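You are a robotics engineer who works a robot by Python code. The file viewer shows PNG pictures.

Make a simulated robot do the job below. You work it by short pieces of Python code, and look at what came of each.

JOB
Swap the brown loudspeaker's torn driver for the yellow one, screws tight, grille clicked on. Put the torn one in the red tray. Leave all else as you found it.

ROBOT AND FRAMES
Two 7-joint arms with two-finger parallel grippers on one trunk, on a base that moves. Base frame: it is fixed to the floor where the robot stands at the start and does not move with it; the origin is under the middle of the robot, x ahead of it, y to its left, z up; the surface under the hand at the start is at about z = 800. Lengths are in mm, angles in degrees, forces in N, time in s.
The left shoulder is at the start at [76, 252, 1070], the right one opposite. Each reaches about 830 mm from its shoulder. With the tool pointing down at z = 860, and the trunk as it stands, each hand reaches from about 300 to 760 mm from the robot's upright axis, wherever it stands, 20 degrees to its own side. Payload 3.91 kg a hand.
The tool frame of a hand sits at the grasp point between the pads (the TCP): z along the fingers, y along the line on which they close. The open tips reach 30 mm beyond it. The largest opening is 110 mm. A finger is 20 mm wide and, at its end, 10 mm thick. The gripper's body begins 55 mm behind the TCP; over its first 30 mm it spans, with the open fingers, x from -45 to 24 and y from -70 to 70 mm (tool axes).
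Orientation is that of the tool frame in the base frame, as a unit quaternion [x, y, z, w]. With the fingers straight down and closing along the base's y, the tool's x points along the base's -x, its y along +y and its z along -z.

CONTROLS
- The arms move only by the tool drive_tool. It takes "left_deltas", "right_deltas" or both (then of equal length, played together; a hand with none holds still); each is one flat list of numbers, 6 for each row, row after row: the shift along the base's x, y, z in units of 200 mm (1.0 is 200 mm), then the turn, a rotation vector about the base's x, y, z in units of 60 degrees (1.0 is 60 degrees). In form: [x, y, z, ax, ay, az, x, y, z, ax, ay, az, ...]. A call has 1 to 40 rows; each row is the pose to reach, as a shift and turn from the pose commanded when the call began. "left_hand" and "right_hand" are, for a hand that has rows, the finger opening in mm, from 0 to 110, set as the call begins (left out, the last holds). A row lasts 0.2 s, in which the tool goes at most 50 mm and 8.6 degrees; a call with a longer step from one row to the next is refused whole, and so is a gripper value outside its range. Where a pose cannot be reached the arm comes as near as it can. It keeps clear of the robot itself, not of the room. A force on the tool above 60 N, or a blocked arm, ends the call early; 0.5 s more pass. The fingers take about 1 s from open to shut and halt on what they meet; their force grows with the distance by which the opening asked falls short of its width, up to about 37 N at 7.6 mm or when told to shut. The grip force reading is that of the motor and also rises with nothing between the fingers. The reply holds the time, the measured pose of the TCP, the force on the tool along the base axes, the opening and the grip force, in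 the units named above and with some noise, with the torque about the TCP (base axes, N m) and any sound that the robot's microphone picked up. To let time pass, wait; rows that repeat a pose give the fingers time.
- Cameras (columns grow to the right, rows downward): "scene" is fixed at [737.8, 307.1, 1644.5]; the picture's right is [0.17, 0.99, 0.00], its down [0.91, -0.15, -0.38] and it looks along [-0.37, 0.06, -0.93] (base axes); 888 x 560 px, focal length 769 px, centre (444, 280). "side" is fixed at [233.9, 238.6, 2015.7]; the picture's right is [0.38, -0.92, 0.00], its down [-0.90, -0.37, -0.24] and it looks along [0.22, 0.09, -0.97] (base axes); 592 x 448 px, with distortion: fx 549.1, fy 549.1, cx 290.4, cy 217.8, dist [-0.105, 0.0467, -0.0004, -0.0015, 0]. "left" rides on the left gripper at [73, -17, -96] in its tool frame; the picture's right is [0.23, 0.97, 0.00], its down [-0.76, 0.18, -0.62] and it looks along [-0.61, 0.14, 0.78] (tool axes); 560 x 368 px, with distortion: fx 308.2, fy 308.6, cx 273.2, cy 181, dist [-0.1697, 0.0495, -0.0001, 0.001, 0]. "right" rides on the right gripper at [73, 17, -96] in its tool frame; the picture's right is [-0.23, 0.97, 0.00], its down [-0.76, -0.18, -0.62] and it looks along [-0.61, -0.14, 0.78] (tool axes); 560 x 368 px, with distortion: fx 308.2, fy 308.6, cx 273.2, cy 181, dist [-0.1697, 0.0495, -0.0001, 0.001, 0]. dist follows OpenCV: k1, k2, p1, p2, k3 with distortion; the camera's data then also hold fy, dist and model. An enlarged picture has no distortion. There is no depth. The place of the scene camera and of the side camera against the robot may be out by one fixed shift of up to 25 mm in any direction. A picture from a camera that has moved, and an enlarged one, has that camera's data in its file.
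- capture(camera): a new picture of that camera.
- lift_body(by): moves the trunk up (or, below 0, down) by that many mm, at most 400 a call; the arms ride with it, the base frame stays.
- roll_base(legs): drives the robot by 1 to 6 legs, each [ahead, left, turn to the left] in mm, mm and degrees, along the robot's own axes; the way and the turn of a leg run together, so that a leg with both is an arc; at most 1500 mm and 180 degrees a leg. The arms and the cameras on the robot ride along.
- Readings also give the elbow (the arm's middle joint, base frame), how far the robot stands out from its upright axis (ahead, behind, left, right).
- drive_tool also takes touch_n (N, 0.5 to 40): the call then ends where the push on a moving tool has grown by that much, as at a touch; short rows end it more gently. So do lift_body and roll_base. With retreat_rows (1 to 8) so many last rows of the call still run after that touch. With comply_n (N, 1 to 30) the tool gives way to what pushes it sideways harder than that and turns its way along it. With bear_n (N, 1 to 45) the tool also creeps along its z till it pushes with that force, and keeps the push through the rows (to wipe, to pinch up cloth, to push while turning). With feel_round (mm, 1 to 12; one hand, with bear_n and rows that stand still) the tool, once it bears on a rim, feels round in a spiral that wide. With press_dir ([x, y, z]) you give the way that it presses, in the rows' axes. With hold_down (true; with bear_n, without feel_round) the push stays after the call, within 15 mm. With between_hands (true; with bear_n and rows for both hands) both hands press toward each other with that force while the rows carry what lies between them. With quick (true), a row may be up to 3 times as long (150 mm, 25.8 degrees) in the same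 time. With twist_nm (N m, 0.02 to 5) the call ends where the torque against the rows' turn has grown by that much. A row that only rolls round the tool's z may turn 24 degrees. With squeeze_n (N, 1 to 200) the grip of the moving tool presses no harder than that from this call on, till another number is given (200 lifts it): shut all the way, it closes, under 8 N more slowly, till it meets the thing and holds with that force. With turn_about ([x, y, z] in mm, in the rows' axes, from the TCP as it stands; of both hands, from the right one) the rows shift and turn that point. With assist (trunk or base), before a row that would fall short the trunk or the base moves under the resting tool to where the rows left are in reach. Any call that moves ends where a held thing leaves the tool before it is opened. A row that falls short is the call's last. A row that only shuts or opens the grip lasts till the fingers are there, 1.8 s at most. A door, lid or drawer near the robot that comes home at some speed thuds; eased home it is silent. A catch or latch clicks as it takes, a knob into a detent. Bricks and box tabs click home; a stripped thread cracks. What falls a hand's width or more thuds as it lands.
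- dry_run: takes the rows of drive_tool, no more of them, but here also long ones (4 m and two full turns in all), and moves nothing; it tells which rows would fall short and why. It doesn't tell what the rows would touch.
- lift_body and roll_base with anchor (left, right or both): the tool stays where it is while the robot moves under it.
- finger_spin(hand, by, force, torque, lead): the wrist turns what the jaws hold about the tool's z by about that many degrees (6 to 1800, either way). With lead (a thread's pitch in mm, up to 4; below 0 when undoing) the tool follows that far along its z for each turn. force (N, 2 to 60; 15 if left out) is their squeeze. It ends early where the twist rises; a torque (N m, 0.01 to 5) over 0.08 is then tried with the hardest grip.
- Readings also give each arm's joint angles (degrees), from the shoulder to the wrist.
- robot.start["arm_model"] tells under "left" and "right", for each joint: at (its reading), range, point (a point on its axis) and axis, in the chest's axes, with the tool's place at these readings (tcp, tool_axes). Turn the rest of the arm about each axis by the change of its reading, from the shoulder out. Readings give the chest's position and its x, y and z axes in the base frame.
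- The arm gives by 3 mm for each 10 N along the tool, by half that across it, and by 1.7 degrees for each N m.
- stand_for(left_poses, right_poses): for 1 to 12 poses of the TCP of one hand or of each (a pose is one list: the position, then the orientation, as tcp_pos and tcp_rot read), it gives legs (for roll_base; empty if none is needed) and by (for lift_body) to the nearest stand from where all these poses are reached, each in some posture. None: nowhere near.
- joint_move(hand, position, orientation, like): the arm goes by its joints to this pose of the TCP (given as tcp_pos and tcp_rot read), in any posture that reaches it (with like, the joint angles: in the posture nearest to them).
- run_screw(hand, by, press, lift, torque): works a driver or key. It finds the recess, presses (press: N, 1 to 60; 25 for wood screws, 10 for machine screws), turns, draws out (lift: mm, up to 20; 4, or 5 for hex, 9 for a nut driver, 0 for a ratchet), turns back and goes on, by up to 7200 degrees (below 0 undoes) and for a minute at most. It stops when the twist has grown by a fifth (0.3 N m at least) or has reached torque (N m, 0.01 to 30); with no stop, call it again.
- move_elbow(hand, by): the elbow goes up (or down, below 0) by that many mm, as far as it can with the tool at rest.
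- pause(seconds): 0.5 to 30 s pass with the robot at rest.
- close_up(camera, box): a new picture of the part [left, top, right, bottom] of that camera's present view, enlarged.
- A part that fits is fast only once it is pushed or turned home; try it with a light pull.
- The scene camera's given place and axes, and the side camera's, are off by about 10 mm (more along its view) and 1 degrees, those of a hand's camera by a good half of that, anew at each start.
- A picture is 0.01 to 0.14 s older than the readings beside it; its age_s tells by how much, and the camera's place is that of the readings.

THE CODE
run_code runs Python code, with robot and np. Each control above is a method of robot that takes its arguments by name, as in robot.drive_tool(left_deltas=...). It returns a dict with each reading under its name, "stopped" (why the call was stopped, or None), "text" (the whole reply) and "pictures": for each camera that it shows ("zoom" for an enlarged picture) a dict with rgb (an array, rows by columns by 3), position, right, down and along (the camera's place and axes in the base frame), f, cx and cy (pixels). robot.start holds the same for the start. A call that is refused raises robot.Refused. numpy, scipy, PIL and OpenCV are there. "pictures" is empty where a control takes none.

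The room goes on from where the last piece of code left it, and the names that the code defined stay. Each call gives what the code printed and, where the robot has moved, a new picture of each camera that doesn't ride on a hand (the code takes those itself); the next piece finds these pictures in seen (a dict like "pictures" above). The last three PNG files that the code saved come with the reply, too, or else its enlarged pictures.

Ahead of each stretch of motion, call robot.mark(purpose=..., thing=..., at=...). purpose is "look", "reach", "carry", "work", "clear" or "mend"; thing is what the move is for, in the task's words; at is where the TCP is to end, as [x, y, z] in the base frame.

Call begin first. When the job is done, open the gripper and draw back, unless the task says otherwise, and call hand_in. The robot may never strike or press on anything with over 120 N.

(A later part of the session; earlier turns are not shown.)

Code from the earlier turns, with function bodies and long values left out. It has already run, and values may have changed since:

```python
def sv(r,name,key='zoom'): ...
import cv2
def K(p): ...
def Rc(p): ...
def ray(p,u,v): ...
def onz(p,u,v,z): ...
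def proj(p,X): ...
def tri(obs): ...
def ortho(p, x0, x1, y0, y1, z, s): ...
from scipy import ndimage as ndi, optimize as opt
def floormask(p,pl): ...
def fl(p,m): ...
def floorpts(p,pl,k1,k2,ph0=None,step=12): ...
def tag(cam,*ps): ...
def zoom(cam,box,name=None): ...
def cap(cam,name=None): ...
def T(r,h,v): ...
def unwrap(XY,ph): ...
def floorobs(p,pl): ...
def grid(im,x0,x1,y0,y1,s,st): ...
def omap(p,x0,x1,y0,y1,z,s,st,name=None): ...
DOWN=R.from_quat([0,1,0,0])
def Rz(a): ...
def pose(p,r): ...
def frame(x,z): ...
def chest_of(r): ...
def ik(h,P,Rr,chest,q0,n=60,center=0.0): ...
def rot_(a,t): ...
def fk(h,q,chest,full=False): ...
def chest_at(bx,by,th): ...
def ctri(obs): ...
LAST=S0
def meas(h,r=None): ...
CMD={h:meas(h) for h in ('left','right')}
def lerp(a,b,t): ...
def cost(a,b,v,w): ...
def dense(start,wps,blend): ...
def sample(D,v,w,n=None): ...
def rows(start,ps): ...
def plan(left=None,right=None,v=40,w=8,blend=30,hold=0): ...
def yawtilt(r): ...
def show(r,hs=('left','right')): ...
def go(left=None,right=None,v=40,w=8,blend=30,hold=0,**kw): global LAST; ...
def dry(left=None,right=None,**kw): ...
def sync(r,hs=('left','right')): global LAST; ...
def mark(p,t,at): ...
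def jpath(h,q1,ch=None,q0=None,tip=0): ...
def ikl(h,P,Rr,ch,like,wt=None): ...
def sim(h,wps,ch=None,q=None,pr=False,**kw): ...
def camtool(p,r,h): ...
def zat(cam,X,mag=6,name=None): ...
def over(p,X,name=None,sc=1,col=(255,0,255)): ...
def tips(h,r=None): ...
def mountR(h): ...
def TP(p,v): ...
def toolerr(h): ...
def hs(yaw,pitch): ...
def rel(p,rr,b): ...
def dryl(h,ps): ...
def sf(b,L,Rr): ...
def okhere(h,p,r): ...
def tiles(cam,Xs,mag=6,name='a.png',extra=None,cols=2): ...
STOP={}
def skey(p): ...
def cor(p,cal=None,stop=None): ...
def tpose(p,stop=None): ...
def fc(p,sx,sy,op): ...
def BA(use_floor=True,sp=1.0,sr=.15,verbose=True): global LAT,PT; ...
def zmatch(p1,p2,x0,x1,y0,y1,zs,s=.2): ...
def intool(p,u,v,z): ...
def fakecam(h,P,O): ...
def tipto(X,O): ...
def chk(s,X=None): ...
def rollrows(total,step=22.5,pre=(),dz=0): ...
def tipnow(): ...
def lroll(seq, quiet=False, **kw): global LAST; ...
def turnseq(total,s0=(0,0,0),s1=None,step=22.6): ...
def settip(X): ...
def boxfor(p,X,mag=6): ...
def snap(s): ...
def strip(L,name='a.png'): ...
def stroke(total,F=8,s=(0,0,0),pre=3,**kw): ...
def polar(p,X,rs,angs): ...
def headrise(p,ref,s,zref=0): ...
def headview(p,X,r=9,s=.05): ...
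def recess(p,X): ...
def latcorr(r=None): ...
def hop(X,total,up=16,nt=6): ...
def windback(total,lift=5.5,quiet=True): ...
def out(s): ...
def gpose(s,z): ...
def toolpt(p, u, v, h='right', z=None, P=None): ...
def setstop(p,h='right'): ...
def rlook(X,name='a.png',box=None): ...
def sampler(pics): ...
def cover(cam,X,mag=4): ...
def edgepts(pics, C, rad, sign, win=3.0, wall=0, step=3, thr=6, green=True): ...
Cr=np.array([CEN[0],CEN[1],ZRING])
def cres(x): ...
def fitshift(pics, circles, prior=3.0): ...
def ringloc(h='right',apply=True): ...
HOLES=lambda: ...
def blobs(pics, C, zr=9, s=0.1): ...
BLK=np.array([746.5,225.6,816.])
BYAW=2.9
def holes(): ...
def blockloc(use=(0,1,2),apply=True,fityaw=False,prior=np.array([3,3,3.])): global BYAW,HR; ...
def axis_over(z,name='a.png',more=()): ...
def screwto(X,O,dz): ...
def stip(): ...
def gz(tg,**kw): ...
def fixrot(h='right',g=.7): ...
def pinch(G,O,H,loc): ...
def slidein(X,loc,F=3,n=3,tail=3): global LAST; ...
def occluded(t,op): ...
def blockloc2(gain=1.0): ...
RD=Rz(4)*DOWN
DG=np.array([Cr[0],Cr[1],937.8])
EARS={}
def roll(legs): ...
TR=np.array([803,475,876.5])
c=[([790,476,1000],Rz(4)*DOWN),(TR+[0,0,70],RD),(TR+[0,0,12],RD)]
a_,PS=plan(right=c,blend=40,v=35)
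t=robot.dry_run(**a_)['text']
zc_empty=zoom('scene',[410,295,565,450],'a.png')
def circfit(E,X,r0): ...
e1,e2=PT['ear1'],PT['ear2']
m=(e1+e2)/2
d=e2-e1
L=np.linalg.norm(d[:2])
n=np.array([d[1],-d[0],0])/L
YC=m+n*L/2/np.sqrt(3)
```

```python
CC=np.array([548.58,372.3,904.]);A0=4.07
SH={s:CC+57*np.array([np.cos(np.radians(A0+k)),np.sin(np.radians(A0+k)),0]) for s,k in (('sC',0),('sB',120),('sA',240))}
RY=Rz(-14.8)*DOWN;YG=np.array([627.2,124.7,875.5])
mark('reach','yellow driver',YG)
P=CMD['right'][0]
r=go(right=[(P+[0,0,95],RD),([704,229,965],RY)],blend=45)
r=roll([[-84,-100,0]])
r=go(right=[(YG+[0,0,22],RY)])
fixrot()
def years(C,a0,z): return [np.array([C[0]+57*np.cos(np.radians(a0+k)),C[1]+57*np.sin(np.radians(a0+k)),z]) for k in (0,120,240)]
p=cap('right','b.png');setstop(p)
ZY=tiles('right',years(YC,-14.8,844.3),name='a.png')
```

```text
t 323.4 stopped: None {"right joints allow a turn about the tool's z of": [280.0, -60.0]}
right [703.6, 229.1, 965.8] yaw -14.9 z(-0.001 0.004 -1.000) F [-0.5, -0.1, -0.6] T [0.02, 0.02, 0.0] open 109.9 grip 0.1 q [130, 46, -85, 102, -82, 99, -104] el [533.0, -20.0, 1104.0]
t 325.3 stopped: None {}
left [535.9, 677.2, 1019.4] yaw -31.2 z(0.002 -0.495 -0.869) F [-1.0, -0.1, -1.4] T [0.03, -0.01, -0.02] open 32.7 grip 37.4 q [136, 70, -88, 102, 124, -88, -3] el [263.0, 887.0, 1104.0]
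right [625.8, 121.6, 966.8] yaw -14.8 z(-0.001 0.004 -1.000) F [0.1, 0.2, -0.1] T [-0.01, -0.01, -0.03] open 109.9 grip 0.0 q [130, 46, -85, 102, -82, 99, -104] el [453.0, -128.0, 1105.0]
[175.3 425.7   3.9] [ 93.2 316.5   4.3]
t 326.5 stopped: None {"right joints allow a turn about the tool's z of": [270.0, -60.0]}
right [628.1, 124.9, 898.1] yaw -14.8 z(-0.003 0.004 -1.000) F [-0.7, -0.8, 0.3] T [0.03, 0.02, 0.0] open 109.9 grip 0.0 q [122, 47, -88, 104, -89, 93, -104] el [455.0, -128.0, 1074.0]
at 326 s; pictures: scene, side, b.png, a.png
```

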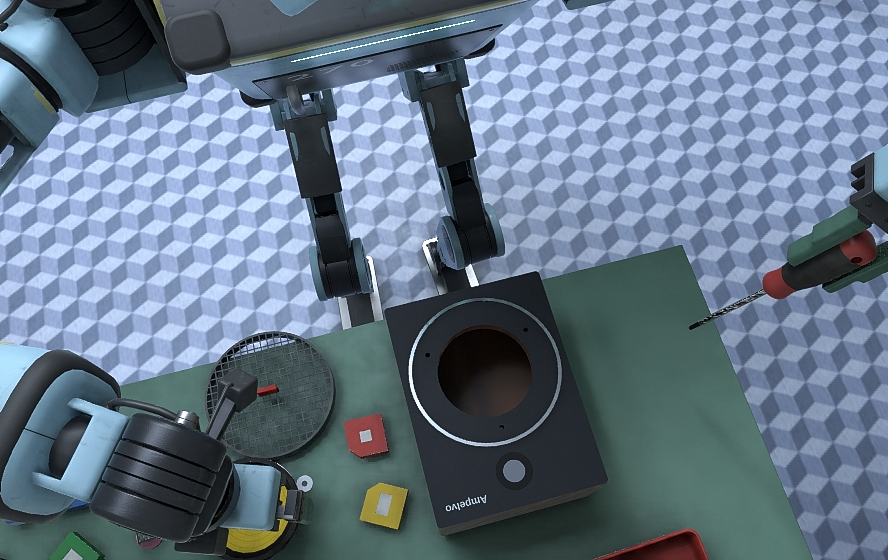

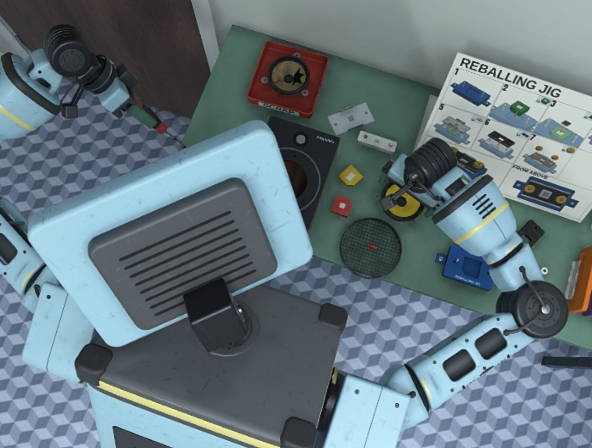

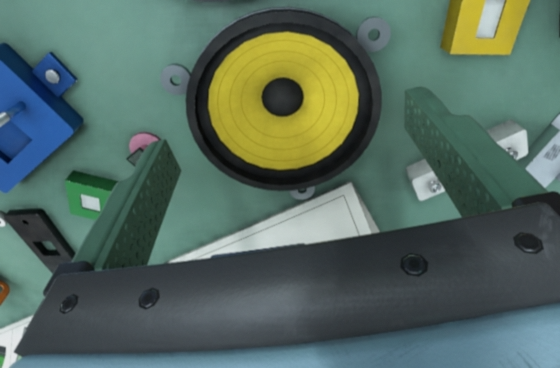

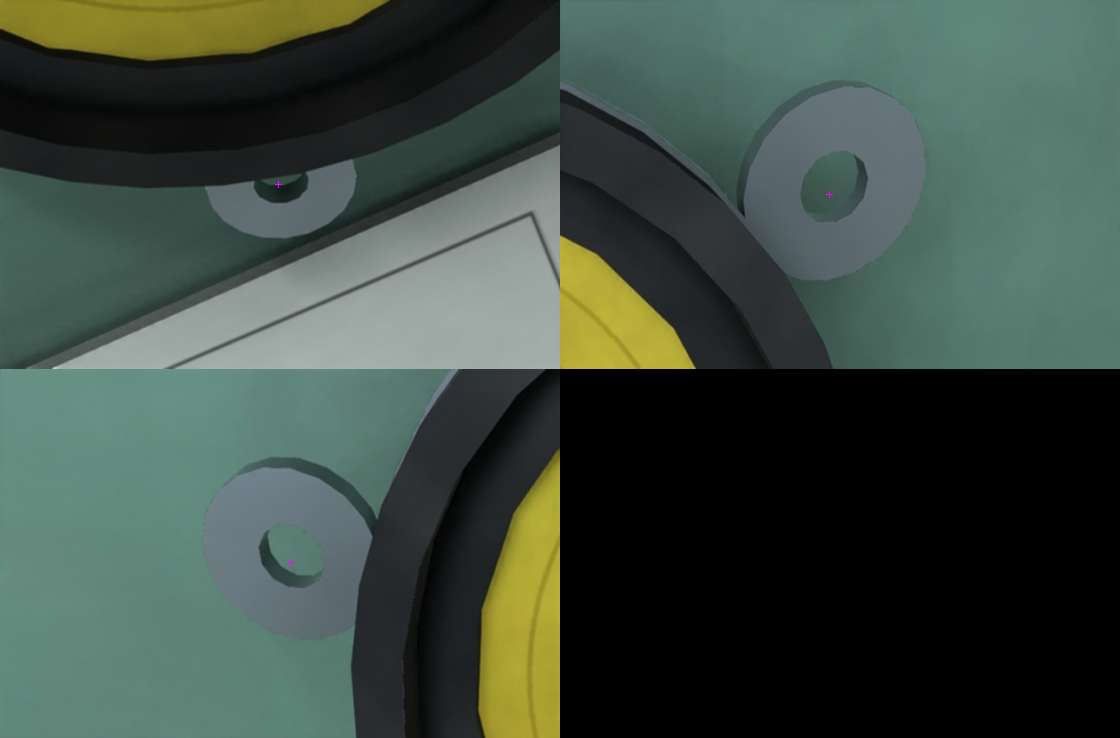

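```python
CMD['right']=(CMD['right'][0]+[.6,-.3,0],CMD['right'][1])
r=go(right=[(YG,RY)],v=12)
r=go(right=[(YG,RY)],right_hand=0)
mark('carry','yellow driver',[CC[0],CC[1],938])
RD=Rz(A0)*DOWN
c=[(YG+[0,0,110],RY),([615,170,1015],Rz(-11)*DOWN),([CC[0],CC[1],1015],RD),([CC[0],CC[1],990],RD)]
a_,PS=plan(right=c,blend=30,v=32);print(np.array([p for p,o in PS['right']]).round())
r=go(right=c,blend=30,v=32)
fixrot();ringloc()
P,O=CMD['right']
p=cap('right','b.png')
ZY=tiles('right',years(P,A0,P[2]-31.2),name='a.png');zat('left',Cr+[0,0,25],3,'c.png');
```

```text
t 327.6 stopped: None {"right joints allow a turn about the tool's z of": [270.0, -60.0]}
right [627.4, 126.1, 874.5] yaw -14.8 z(-0.004 0.002 -1.000) F [-0.1, -0.4, 0.1] T [0.01, -0.02, -0.04] open 109.9 grip 0.0 q [120, 47, -89, 104, -91, 90, -104] el [456.0, -129.0, 1063.0]
t 328.6 stopped: None {'left_mean force': [-0.01, -0.23, -0.9], 'right_mean force': [-0.11, -0.33, 0.2], "right joints allow a turn about the tool's z of": [270.0, -60.0]}
right [627.3, 125.9, 874.5] yaw -14.8 z(-0.002 0.002 -1.000) F [0.8, -0.2, -0.1] T [0.04, 0.02, -0.02] open 99.0 grip 37.2 q [120, 47, -88, 104, -91, 90, -104] el [456.0, -129.0, 1063.0]
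[[ 627.  125.  888.]
 [ 627.  125.  912.]
 [ 627.  125.  942.]
 [ 627.  127.  972.]
 [ 622.  143.  997.]
 [ 615.  168. 1010.]
 [ 606.  197. 1015.]
 [ 597.  225. 1015.]
 [ 587.  254. 1015.]
 [ 578.  283. 1015.]
 [ 569.  312. 1015.]
 [ 559.  340. 1015.]
 [ 551.  365. 1012.]
 [ 549.  372.  999.]
 [ 549.  372.  990.]]
t 332.0 stopped: None {"right joints allow a turn about the tool's z of": [290.0, -70.0]}
right [549.7, 373.1, 990.0] yaw 3.9 z(-0.004 -0.004 -1.000) F [-0.2, 0.0, -3.4] T [-0.01, -0.02, 0.03] open 99.0 grip 37.2 q [133, 10, -83, 93, -78, 98, -95] el [515.0, 70.0, 1135.0]
ring: hand is off by [ 0.4   0.63 -0.84] resid 0.05 n 32
at 332 s; pictures: scene, side, b.png, a.png, c.png
```

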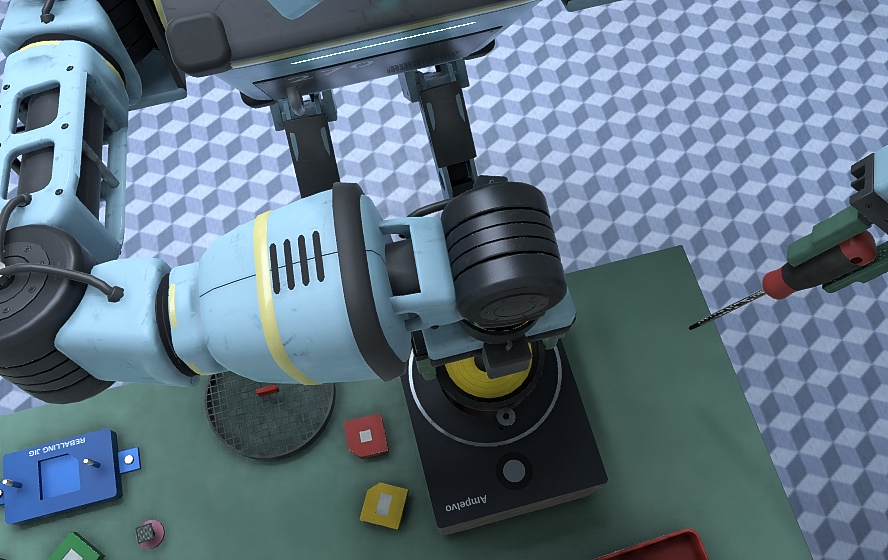

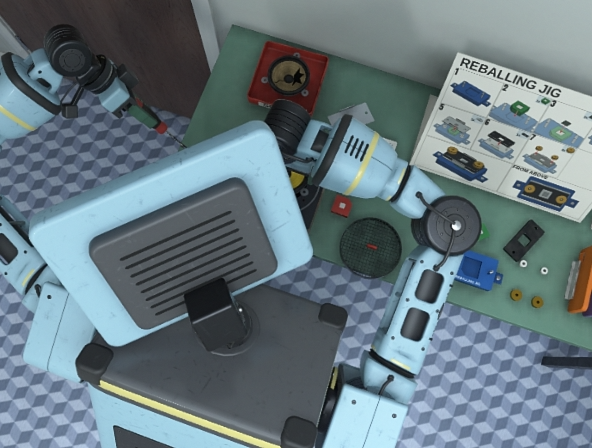

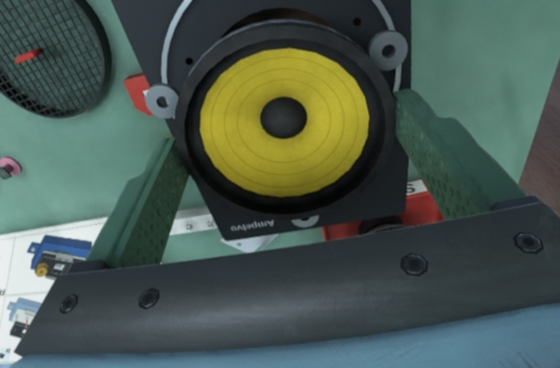

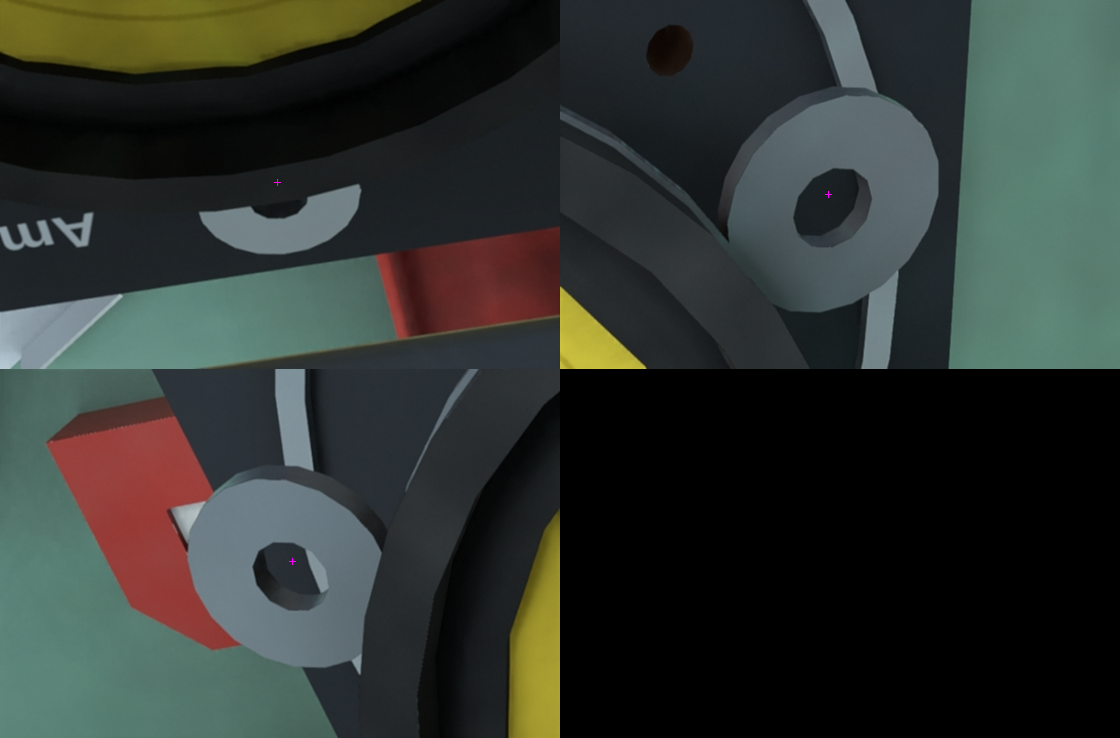

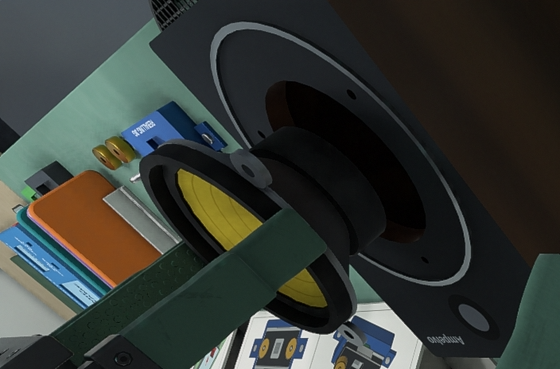

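```python
obs=[(ZY[0],279,195,1.0*.4),(ZY[1],833-560,208,1),(ZY[2],291,576-369,1)]
def earsT(x): return [np.array([x[0]-57*np.cos(np.radians(x[3]+k)),x[1]+57*np.sin(np.radians(x[3]+k)),x[2]]) for k in (0,120,240)]
def rs_(x):
    P,O=tpose(ZY[0]);return np.concatenate([(proj(cor(p),P+O.apply(t))[0]-[u,v])*w for (p,u,v,w),t in zip(obs,earsT(x))])
s_=opt.least_squares(rs_,[0,0,31,0]);DT=s_.x;print(DT,s_.fun)
def holeloc(names=('sA','sB')):
    o={}
    for s in names:
        X=SH[s];pc=zat('right',X);f=sampler([pc]);E=[];rs=np.arange(1,4.2,.05)
        for a in np.radians(np.arange(0,360,10)):
            e=np.array([np.cos(a),np.sin(a),0]);c=f(X+rs[:,None]*e);g=ndi.gaussian_filter1d(c[:,2]-c[:,0],3,order=1);E.append(X+rs[np.argmax(g)]*e)
        o[s]=circfit(np.array(E),X,2.4);print(s,o[s][:2]-X[:2],o[s][2])
    return o
o=holeloc();d=o['sB'][:2]-o['sA'][:2];dy=np.degrees(np.arctan2(d[1],d[0]))-90-A0;print('yaw err',dy)
CMD['right']=(CMD['right'][0],Rz(-dy)*CMD['right'][1]);ringloc()
OD=Rz(A0-DT[3])*DOWN
def drvto(h): return (np.array([CC[0],CC[1],907+h])-OD.apply(DT[:3]),OD)
def drverr():
    P,O=CMD['right'];print({s:np.round(P+O.apply(t)-SH[s]-[0,0,3],2).tolist() for s,t in zip(('sC','sB','sA'),earsT(DT))})
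drverr()
r=gz(drvto(5),v=12,touch_n=6);ringloc();drverr()
ZY2=tiles('right',[SH[s]+[0,0,5] for s in ('sA','sB')],name='a.png')
```

```text
[-0.79  0.11 30.04 -0.01] [-0.25 -0.09  0.05 -0.05  0.03  0.08]
sA [-0.19  0.25] 2.3769141608785236
sB [0.1  0.17] 2.4049602652481448
yaw err -0.16684764976859157
ring: hand is off by [ 0.08 -0.01  0.12] resid 0.05 n 32
{'sC': [1.21, 0.78, 52.14], 'sB': [1.14, 0.63, 52.14], 'sA': [1.3, 0.65, 52.44]}
t 334.3 stopped: None {"right joints allow a turn about the tool's z of": [270.0, -70.0]}
right [548.7, 372.6, 941.0] yaw 3.9 z(0.006 0.002 -1.000) F [0.0, 0.4, -4.0] T [-0.02, 0.0, 0.0] open 99.0 grip 36.6 q [129, 11, -87, 97, -83, 93, -93] el [521.0, 64.0, 1110.0]
ring: hand is off by [ 0.43  0.27 -1.86] resid 0.05 n 83
{'sC': [0.43, 0.27, 3.14], 'sB': [0.43, 0.27, 3.14], 'sA': [0.43, 0.27, 3.14]}
at 334 s; pictures: scene, side, a.png
```

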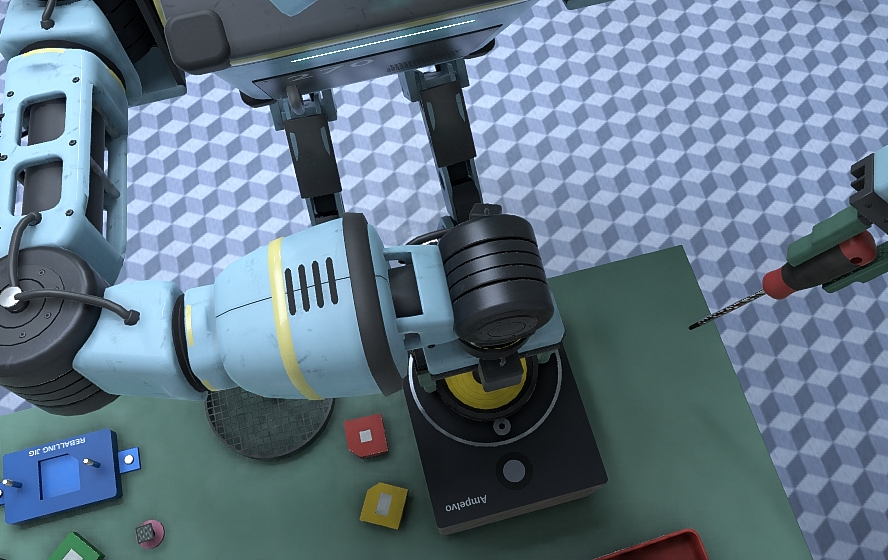

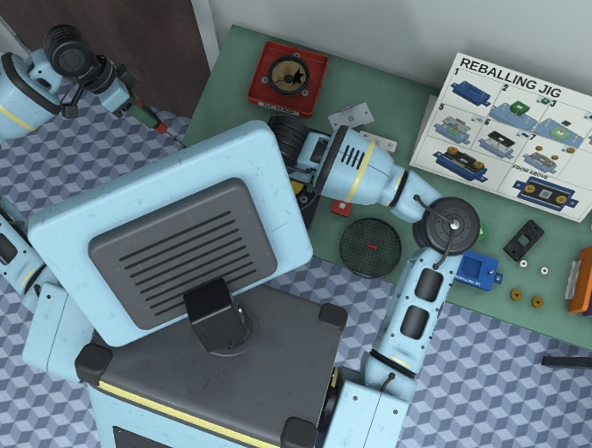

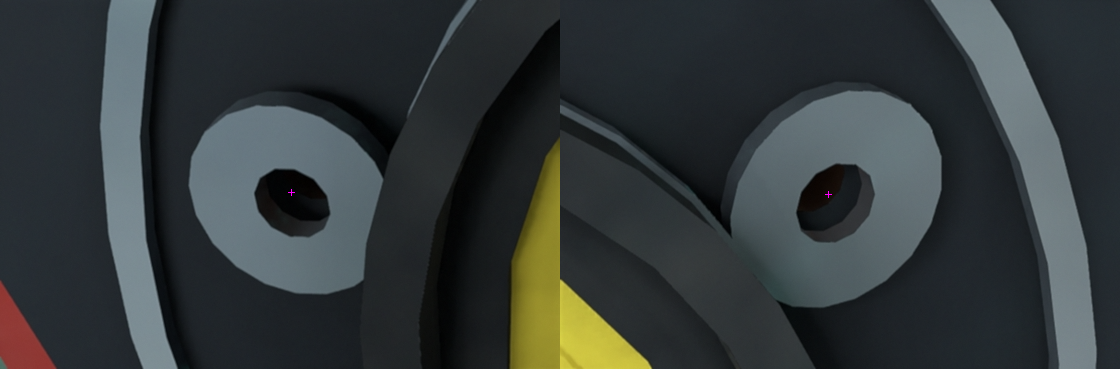

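```python
r=gz(drvto(-1.6),v=2,touch_n=6);fixrot();ringloc();drverr()
def holeview(name='a.png'):
    ims=[]
    for cam,s in (('right','sA'),('right','sB'),('scene','sC')):
        pc=zat(cam,SH[s]);im=headview(pc,SH[s],7,.04);c=im.shape[0]//2;cv2.drawMarker(im,(c,c),(255,0,255),cv2.MARKER_CROSS,9,1);ims.append((255*(im/255.)**.6).astype('u1'))
    strip(ims,name)
holeview()
```

```text
t 335.5 stopped: None {"right joints allow a turn about the tool's z of": [270.0, -80.0]}
right [547.1, 372.1, 938.5] yaw 4.0 z(0.004 0.004 -1.000) F [0.2, 0.6, -1.7] T [-0.09, 0.05, 0.03] open 99.0 grip 36.8 q [128, 11, -88, 97, -83, 93, -93] el [520.0, 65.0, 1110.0]
ring: hand is off by [-1.25  0.76  1.5 ] resid 0.05 n 83
{'sC': [-1.14, 0.77, 0.1], 'sB': [-1.08, 0.89, -0.07], 'sA': [-1.21, 0.88, -0.33]}
at 336 s; pictures: scene, side, a.png
```

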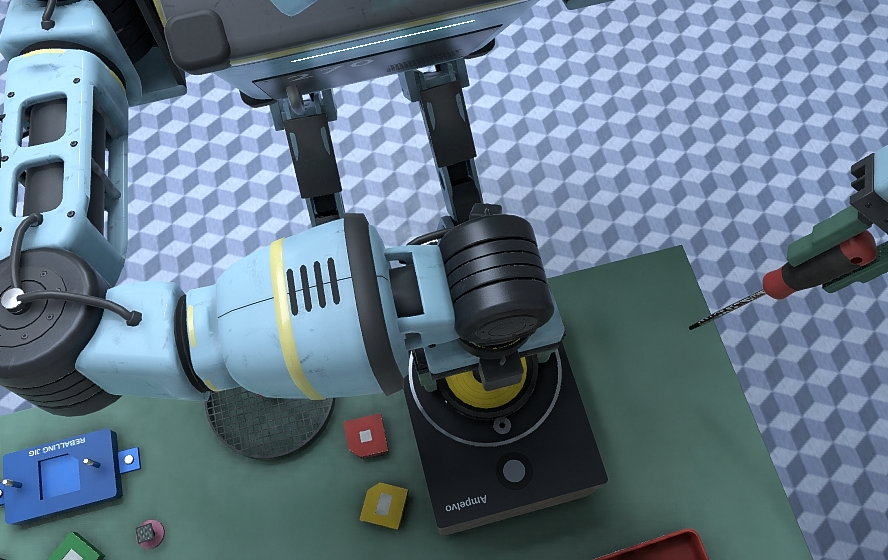

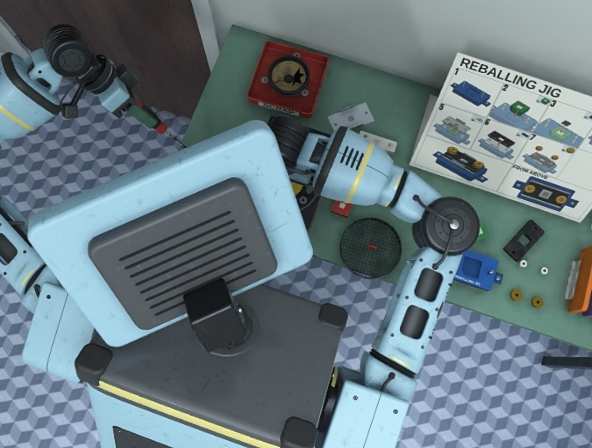

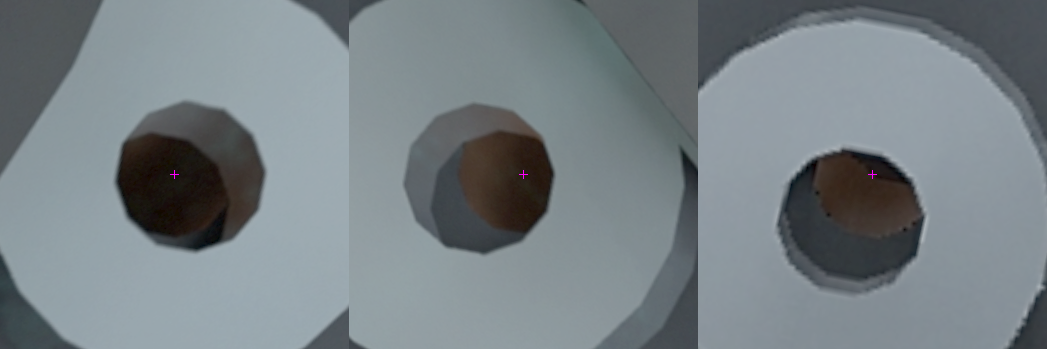

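```python
tg=drvto(0);tg[0][2]=CMD['right'][0][2]-.3
r=gz((tg[0],CMD['right'][1]));fixrot(g=.5);ringloc();drverr();holeview()
```

```text
t 336.0 stopped: None {"right joints allow a turn about the tool's z of": [270.0, -70.0]}
right [547.3, 371.9, 937.7] yaw 4.0 z(0.004 0.004 -1.000) F [-1.2, -0.4, -0.6] T [0.18, 0.12, 0.0] open 99.0 grip 36.8 q [128, 11, -88, 97, -83, 93, -93] el [520.0, 65.0, 1110.0]
ring: hand is off by [-0.73 -0.12  0.26] resid 0.05 n 84
{'sC': [-0.6, -0.13, 0.11], 'sB': [-0.53, 0.02, -0.14], 'sA': [-0.69, 0.01, -0.4]}
at 336 s; pictures: scene, side, a.png
```

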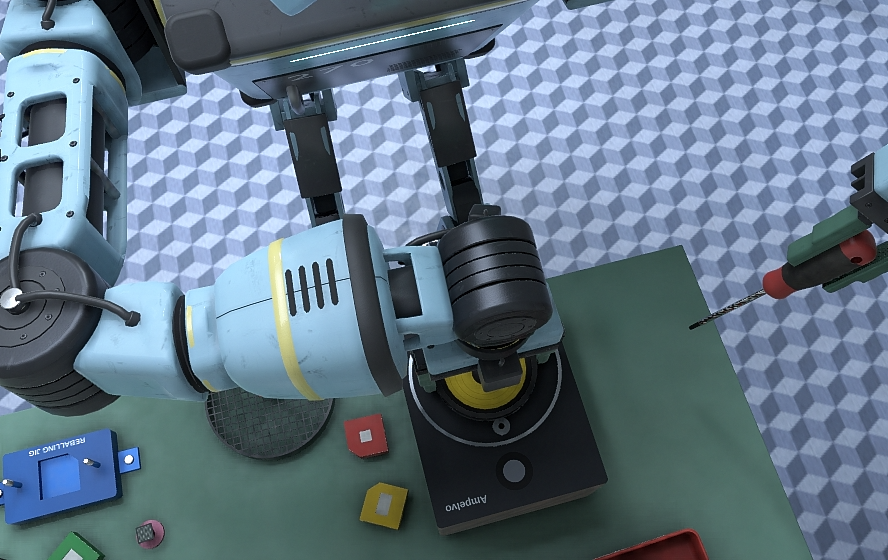

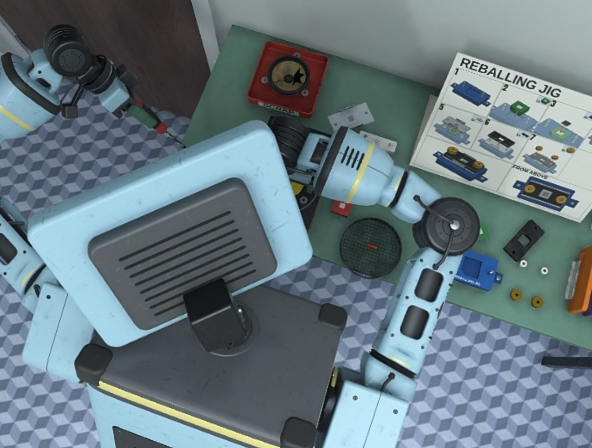

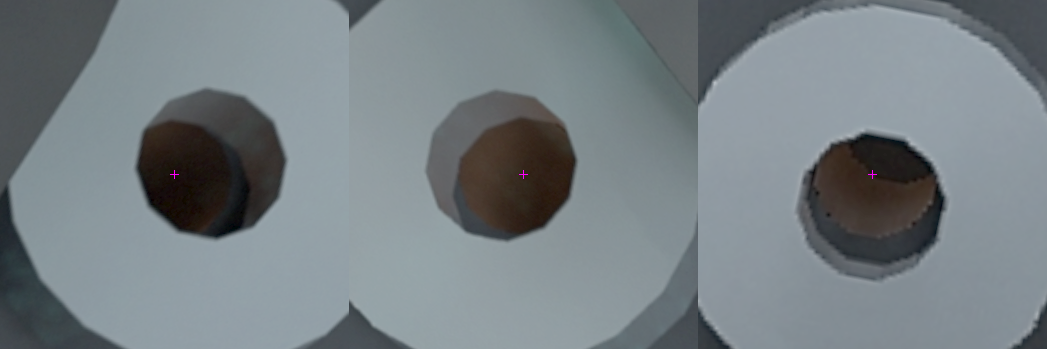

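```python
r=gz((CMD['right'][0]+[.65,0,0],None));fixrot(g=.5);ringloc();drverr()
P,O=CMD['right'];e=P+O.apply(DT[:3])-CC
if np.linalg.norm(e[:2])<.45:
    mark('clear','yellow driver',P+[0,0,35])
    r=gz((P,None),right_hand=110);ringloc()
holeview()
def earloc():
    for cam,s in (('right','sA'),('right','sB'),('scene','sC')):
        X=SH[s]+[0,0,3];pc=zat(cam,X);E=edgepts([pc],X,2.9,1,1.5,0,8,green=False);EARS[s]=circfit(E,X,2.9);print(s,EARS[s][:2]-X[:2],EARS[s][2])
earloc()
```

```text
t 336.5 stopped: None {"right joints allow a turn about the tool's z of": [270.0, -70.0]}
right [548.4, 370.6, 937.9] yaw 4.0 z(0.004 0.004 -1.000) F [-0.4, -0.7, -0.9] T [0.08, 0.0, 0.05] open 99.0 grip 36.2 q [128, 11, -88, 97, -83, 93, -94] el [522.0, 64.0, 1110.0]
ring: hand is off by [ 0.38 -0.82 -0.01] resid 0.05 n 83
{'sC': [0.43, -0.92, 0.12], 'sB': [0.49, -0.79, -0.13], 'sA': [0.35, -0.8, -0.43]}
sA [ 0.34 -0.86] 2.8934095946378253
sB [ 0.42 -0.89] 2.9026098592534857
sC [ 0.33 -1.01] 2.887648428164834
at 336 s; pictures: scene, side, a.png
```

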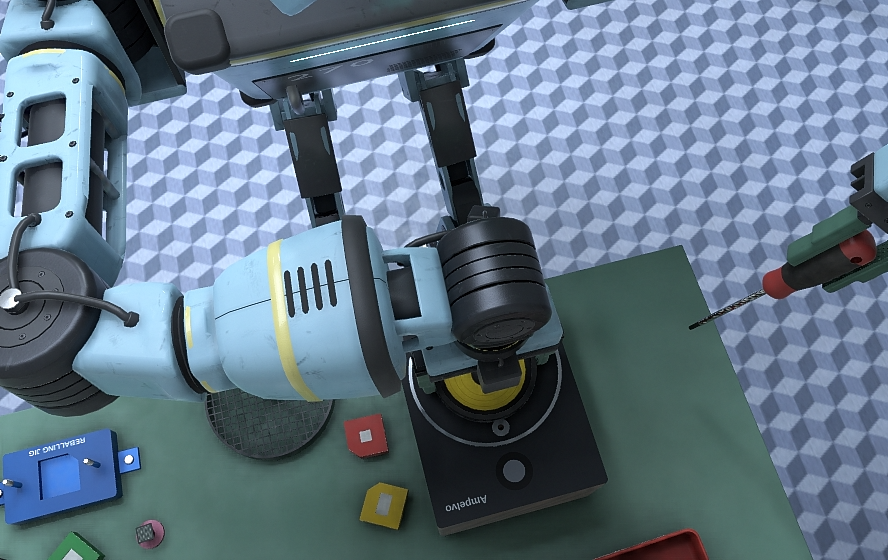

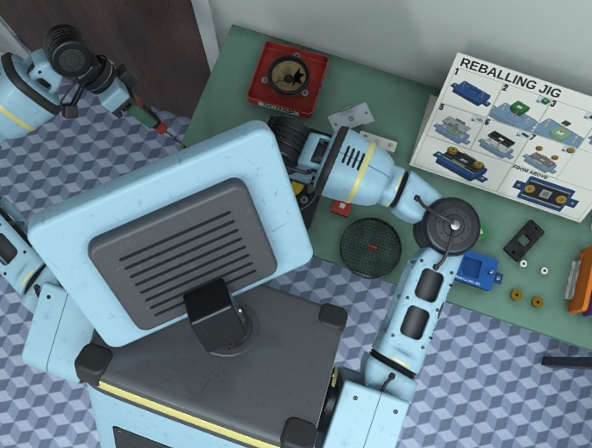

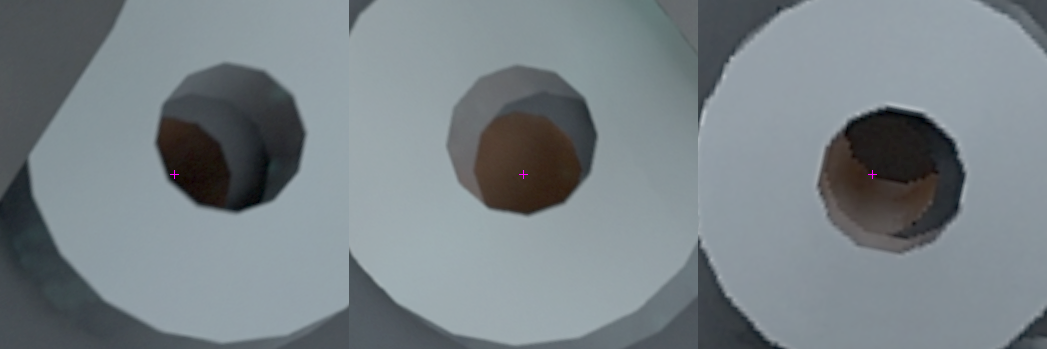

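```python
for i in range(4):
    r=gz((CMD['right'][0]-.65*np.r_[e[:2],0],None));ringloc()
    P,O=CMD['right'];e=P+O.apply(DT[:3])-CC-[.06,.07,0];print(e)
    if np.linalg.norm(e[:2])<.45:
        mark('clear','yellow driver',P+[0,0,35])
        r=gz((P,None),right_hand=110);ringloc();break
holeview();earloc()
```

```text
t 336.7 stopped: None {"right joints allow a turn about the tool's z of": [270.0, -70.0]}
right [548.4, 370.6, 937.9] yaw 4.0 z(0.004 0.004 -1.000) F [-0.8, -1.0, -0.3] T [0.09, -0.02, 0.05] open 99.0 grip 37.5 q [128, 11, -88, 97, -83, 93, -94] el [522.0, 64.0, 1110.0]
ring: hand is off by [ 0.31 -0.51 -0.01] resid 0.05 n 83
[ 0.4  -0.87  2.85]
t 337.2 stopped: None {"right joints allow a turn about the tool's z of": [270.0, -70.0]}
right [548.9, 372.9, 939.3] yaw 4.0 z(0.004 0.004 -1.000) F [0.3, -1.1, 0.0] T [-0.08, -0.07, -0.05] open 99.0 grip 36.8 q [128, 11, -88, 97, -83, 93, -94] el [522.0, 65.0, 1110.0]
ring: hand is off by [0.56 0.06 0.01] resid 0.05 n 84
[ 0.7  -0.24  2.86]
t 337.5 stopped: None {"right joints allow a turn about the tool's z of": [270.0, -70.0]}
right [548.9, 373.0, 939.3] yaw 4.0 z(0.004 0.004 -1.000) F [-0.4, -1.0, 1.4] T [0.01, 0.01, 0.0] open 99.0 grip 36.7 q [128, 11, -88, 97, -83, 93, -94] el [522.0, 65.0, 1110.0]
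ring: hand is off by [ 0.47 -0.12  0.  ] resid 0.05 n 84
[ 0.71 -0.21  2.86]
t 337.9 stopped: None {"right joints allow a turn about the tool's z of": [270.0, -70.0]}
right [547.7, 371.3, 937.8] yaw 4.0 z(0.004 0.004 -1.000) F [1.1, -1.4, 0.4] T [-0.09, 0.05, 0.01] open 99.0 grip 36.8 q [128, 11, -88, 97, -84, 93, -93] el [522.0, 65.0, 1110.0]
ring: hand is off by [-0.11  0.09  0.01] resid 0.05 n 84
[0.14 0.02 2.87]
t 338.9 stopped: None {'left_mean force': [-0.08, 0.09, -0.92], 'right_mean force': [-0.08, 0.05, -1.36], "right joints allow a turn about the tool's z of": [270.0, -70.0]}
right [547.8, 371.3, 937.9] yaw 4.0 z(0.004 0.004 -1.000) F [-0.3, 0.0, -0.2] T [0.03, -0.01, 0.0] open 109.8 grip 0.1 q [128, 11, -88, 97, -84, 93, -93] el [522.0, 65.0, 1110.0]
ring: hand is off by [0.09 0.06 0.09] resid 0.05 n 82
sA [0.19 0.06] 2.8904803804093095
sB [0.16 0.05] 2.9041676810169075
sC [ 0.07 -0.09] 2.883801050574775
at 339 s; pictures: scene, side, a.png
```

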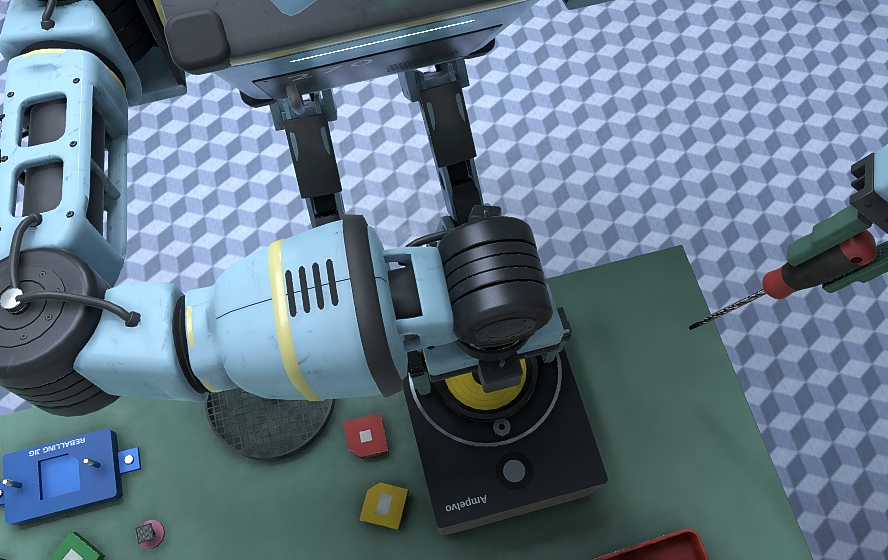

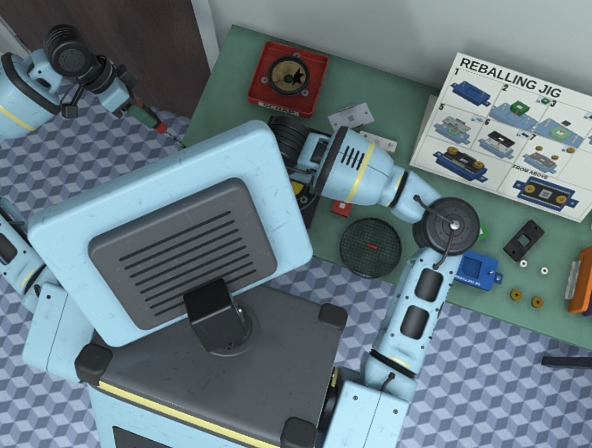

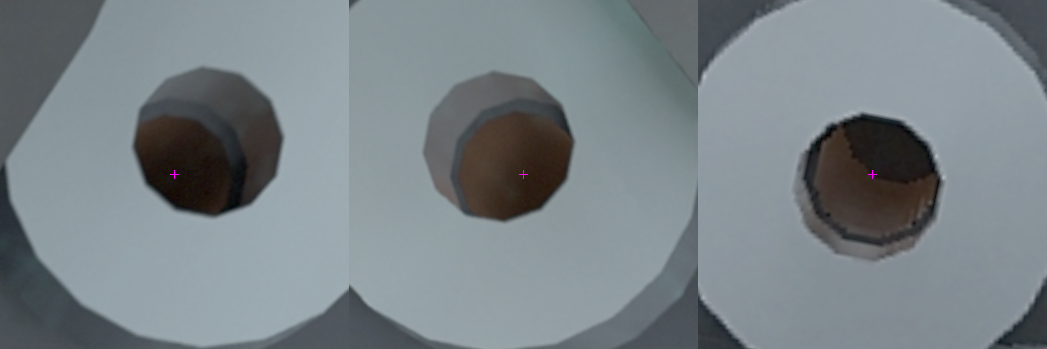

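```python
P=CMD['right'][0]
r=go(right=[(P+[0,0,25],None)])
def headg(i,xoff,O,dz): X=holes()[i]+[0,0,6.7];return (X+[0,0,dz]-O.apply([xoff,0,24.9]),O)
RB=Rz(4)*DOWN;RB1=Rz(12)*DOWN
tg=headg(0,-4,RB1,11)
mark('reach','screw',headg(0,-4,RB1,0)[0])
c=[([725,262,968],RB1),(tg[0]+[0,0,40],RB1),tg]
r=go(right=c,blend=30,right_hand=18)
fixrot();blockloc2()
z=rlook([holes()[0]+[0,0,6.7]])
```

```text
t 339.7 stopped: None {"right joints allow a turn about the tool's z of": [290.0, -80.0]}
right [545.9, 375.6, 963.7] yaw 4.0 z(0.004 0.004 -1.000) F [0.0, 0.1, -0.4] T [-0.02, 0.01, -0.02] open 109.8 grip 0.1 q [130, 10, -86, 96, -81, 95, -94] el [520.0, 67.0, 1120.0]
t 342.0 stopped: None {"right joints allow a turn about the tool's z of": [310.0, -30.0]}
right [738.5, 256.5, 861.8] yaw 11.7 z(-0.004 -0.002 -1.000) F [0.3, 0.0, -0.8] T [0.03, -0.01, -0.03] open 17.5 grip 0.0 q [120, 15, -90, 61, -92, 89, -141] el [519.0, 40.0, 1059.0]
block edges: off by [-0.27 -0.01 -0.05] resid 0.0 n 39 ends [21, 0]
at 342 s; pictures: scene, side, a.png
```

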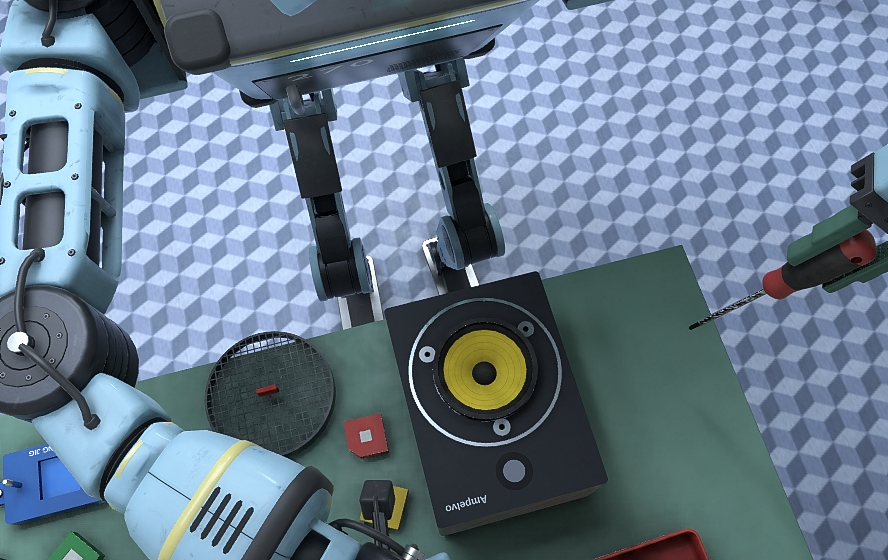

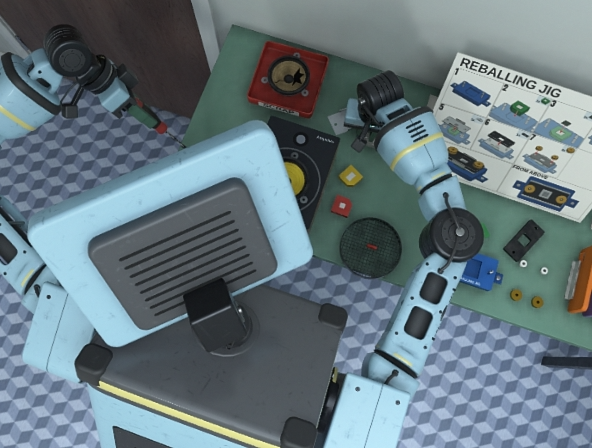

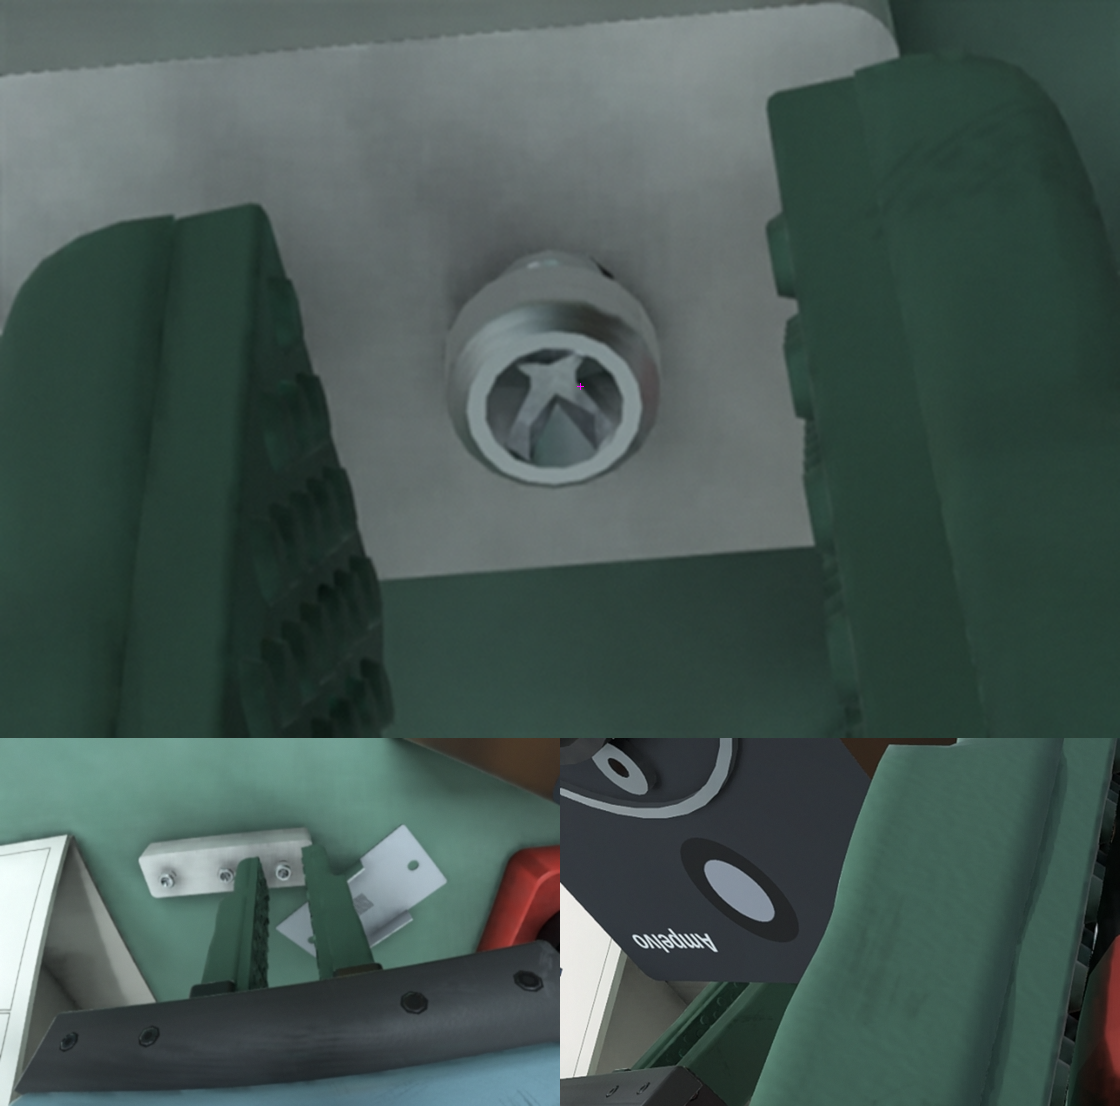

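```python
def blockloc2(gain=1.0):
    p=cap('right');setstop(p);Mb=Rz(BYAW);tot=np.zeros(3)
    segs=[(BLK+Mb.apply([13*s,y,0]),Mb.apply([s,0,0])) for y in np.arange(-41,41.1,2) for s in (-1,1)]+[(BLK+Mb.apply([x,45*s,0]),Mb.apply([0,s,0])) for x in np.arange(-10,10.1,1) for s in (-1,1)]
    pics=cover('right',np.array([a for a,n in segs]),5)
    for win in (4,1.5,1.0):
        f=sampler(pics);E=[];rs=np.arange(-win,win,.05);cp=cor(p)['position'];P,O=tpose(p)
        for a,n in segs:
            wall=(cp-a)@n>0
            if occluded(O.inv().apply(a-P),LAST['right_opening']) or (wall and (win>2 or abs(n[0])<.5)): continue
            t=np.cross(n,[0,0,1.]);c=np.mean([f(a+k*t+rs[:,None]*n) for k in (-.6,-.3,0,.3,.6)],0)
            if np.isnan(c).any(): continue
            g=-ndi.gaussian_filter1d(c[:,0],4,order=1)*20;i=np.argmax(g[5:-5])+5
            if g[i]>(15 if wall else 25): E.append((a+rs[i]*n,a,n))
        Ee,A_,N=[np.array(x) for x in zip(*E)]
        def res(d):
            v=Rz(d[3]).apply(Ee-cp);c2=P+Rz(d[3]).apply(cp-P)+d[:3];X=c2+v*((BLK[2]-c2[2])/v[:,2:3]);return np.r_[((X-A_)*N).sum(1),(d[:3]+tot)*[.03,.03,.05],d[3]*.1]
        s=opt.least_squares(res,np.zeros(4),loss='soft_l1',f_scale=.15);STOP[skey(p)][:3]+=s.x[:3];STOP[skey(p)][5]+=s.x[3];tot+=s.x[:3]
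    print('block edges: off by',tot,'resid',round(np.median(abs(s.fun)),2),'n',len(E),'ends',[int((N@Mb.apply([0,k,0])>.5).sum()) for k in (-1,1)],'near',int((N[:,0]<-.5).sum()))
    CMD['right']=(CMD['right'][0]+tot*gain,CMD['right'][1]);return tot
blockloc2();setstop(z)
H=toolpt(z,555/2,408/2,z=822.7);print(H-holes()[0],CMD['right'][0])
```

```text
block edges: off by [-0.92  0.69  1.37] resid 0.0 n 81 ends [21, 0] near 42
[ 0.91 -0.28  6.7 ] [739.33 255.38 859.92]
at 342 s; pictures: 1094_zoom.png, 1095_zoom.png, 1096_zoom.png
```

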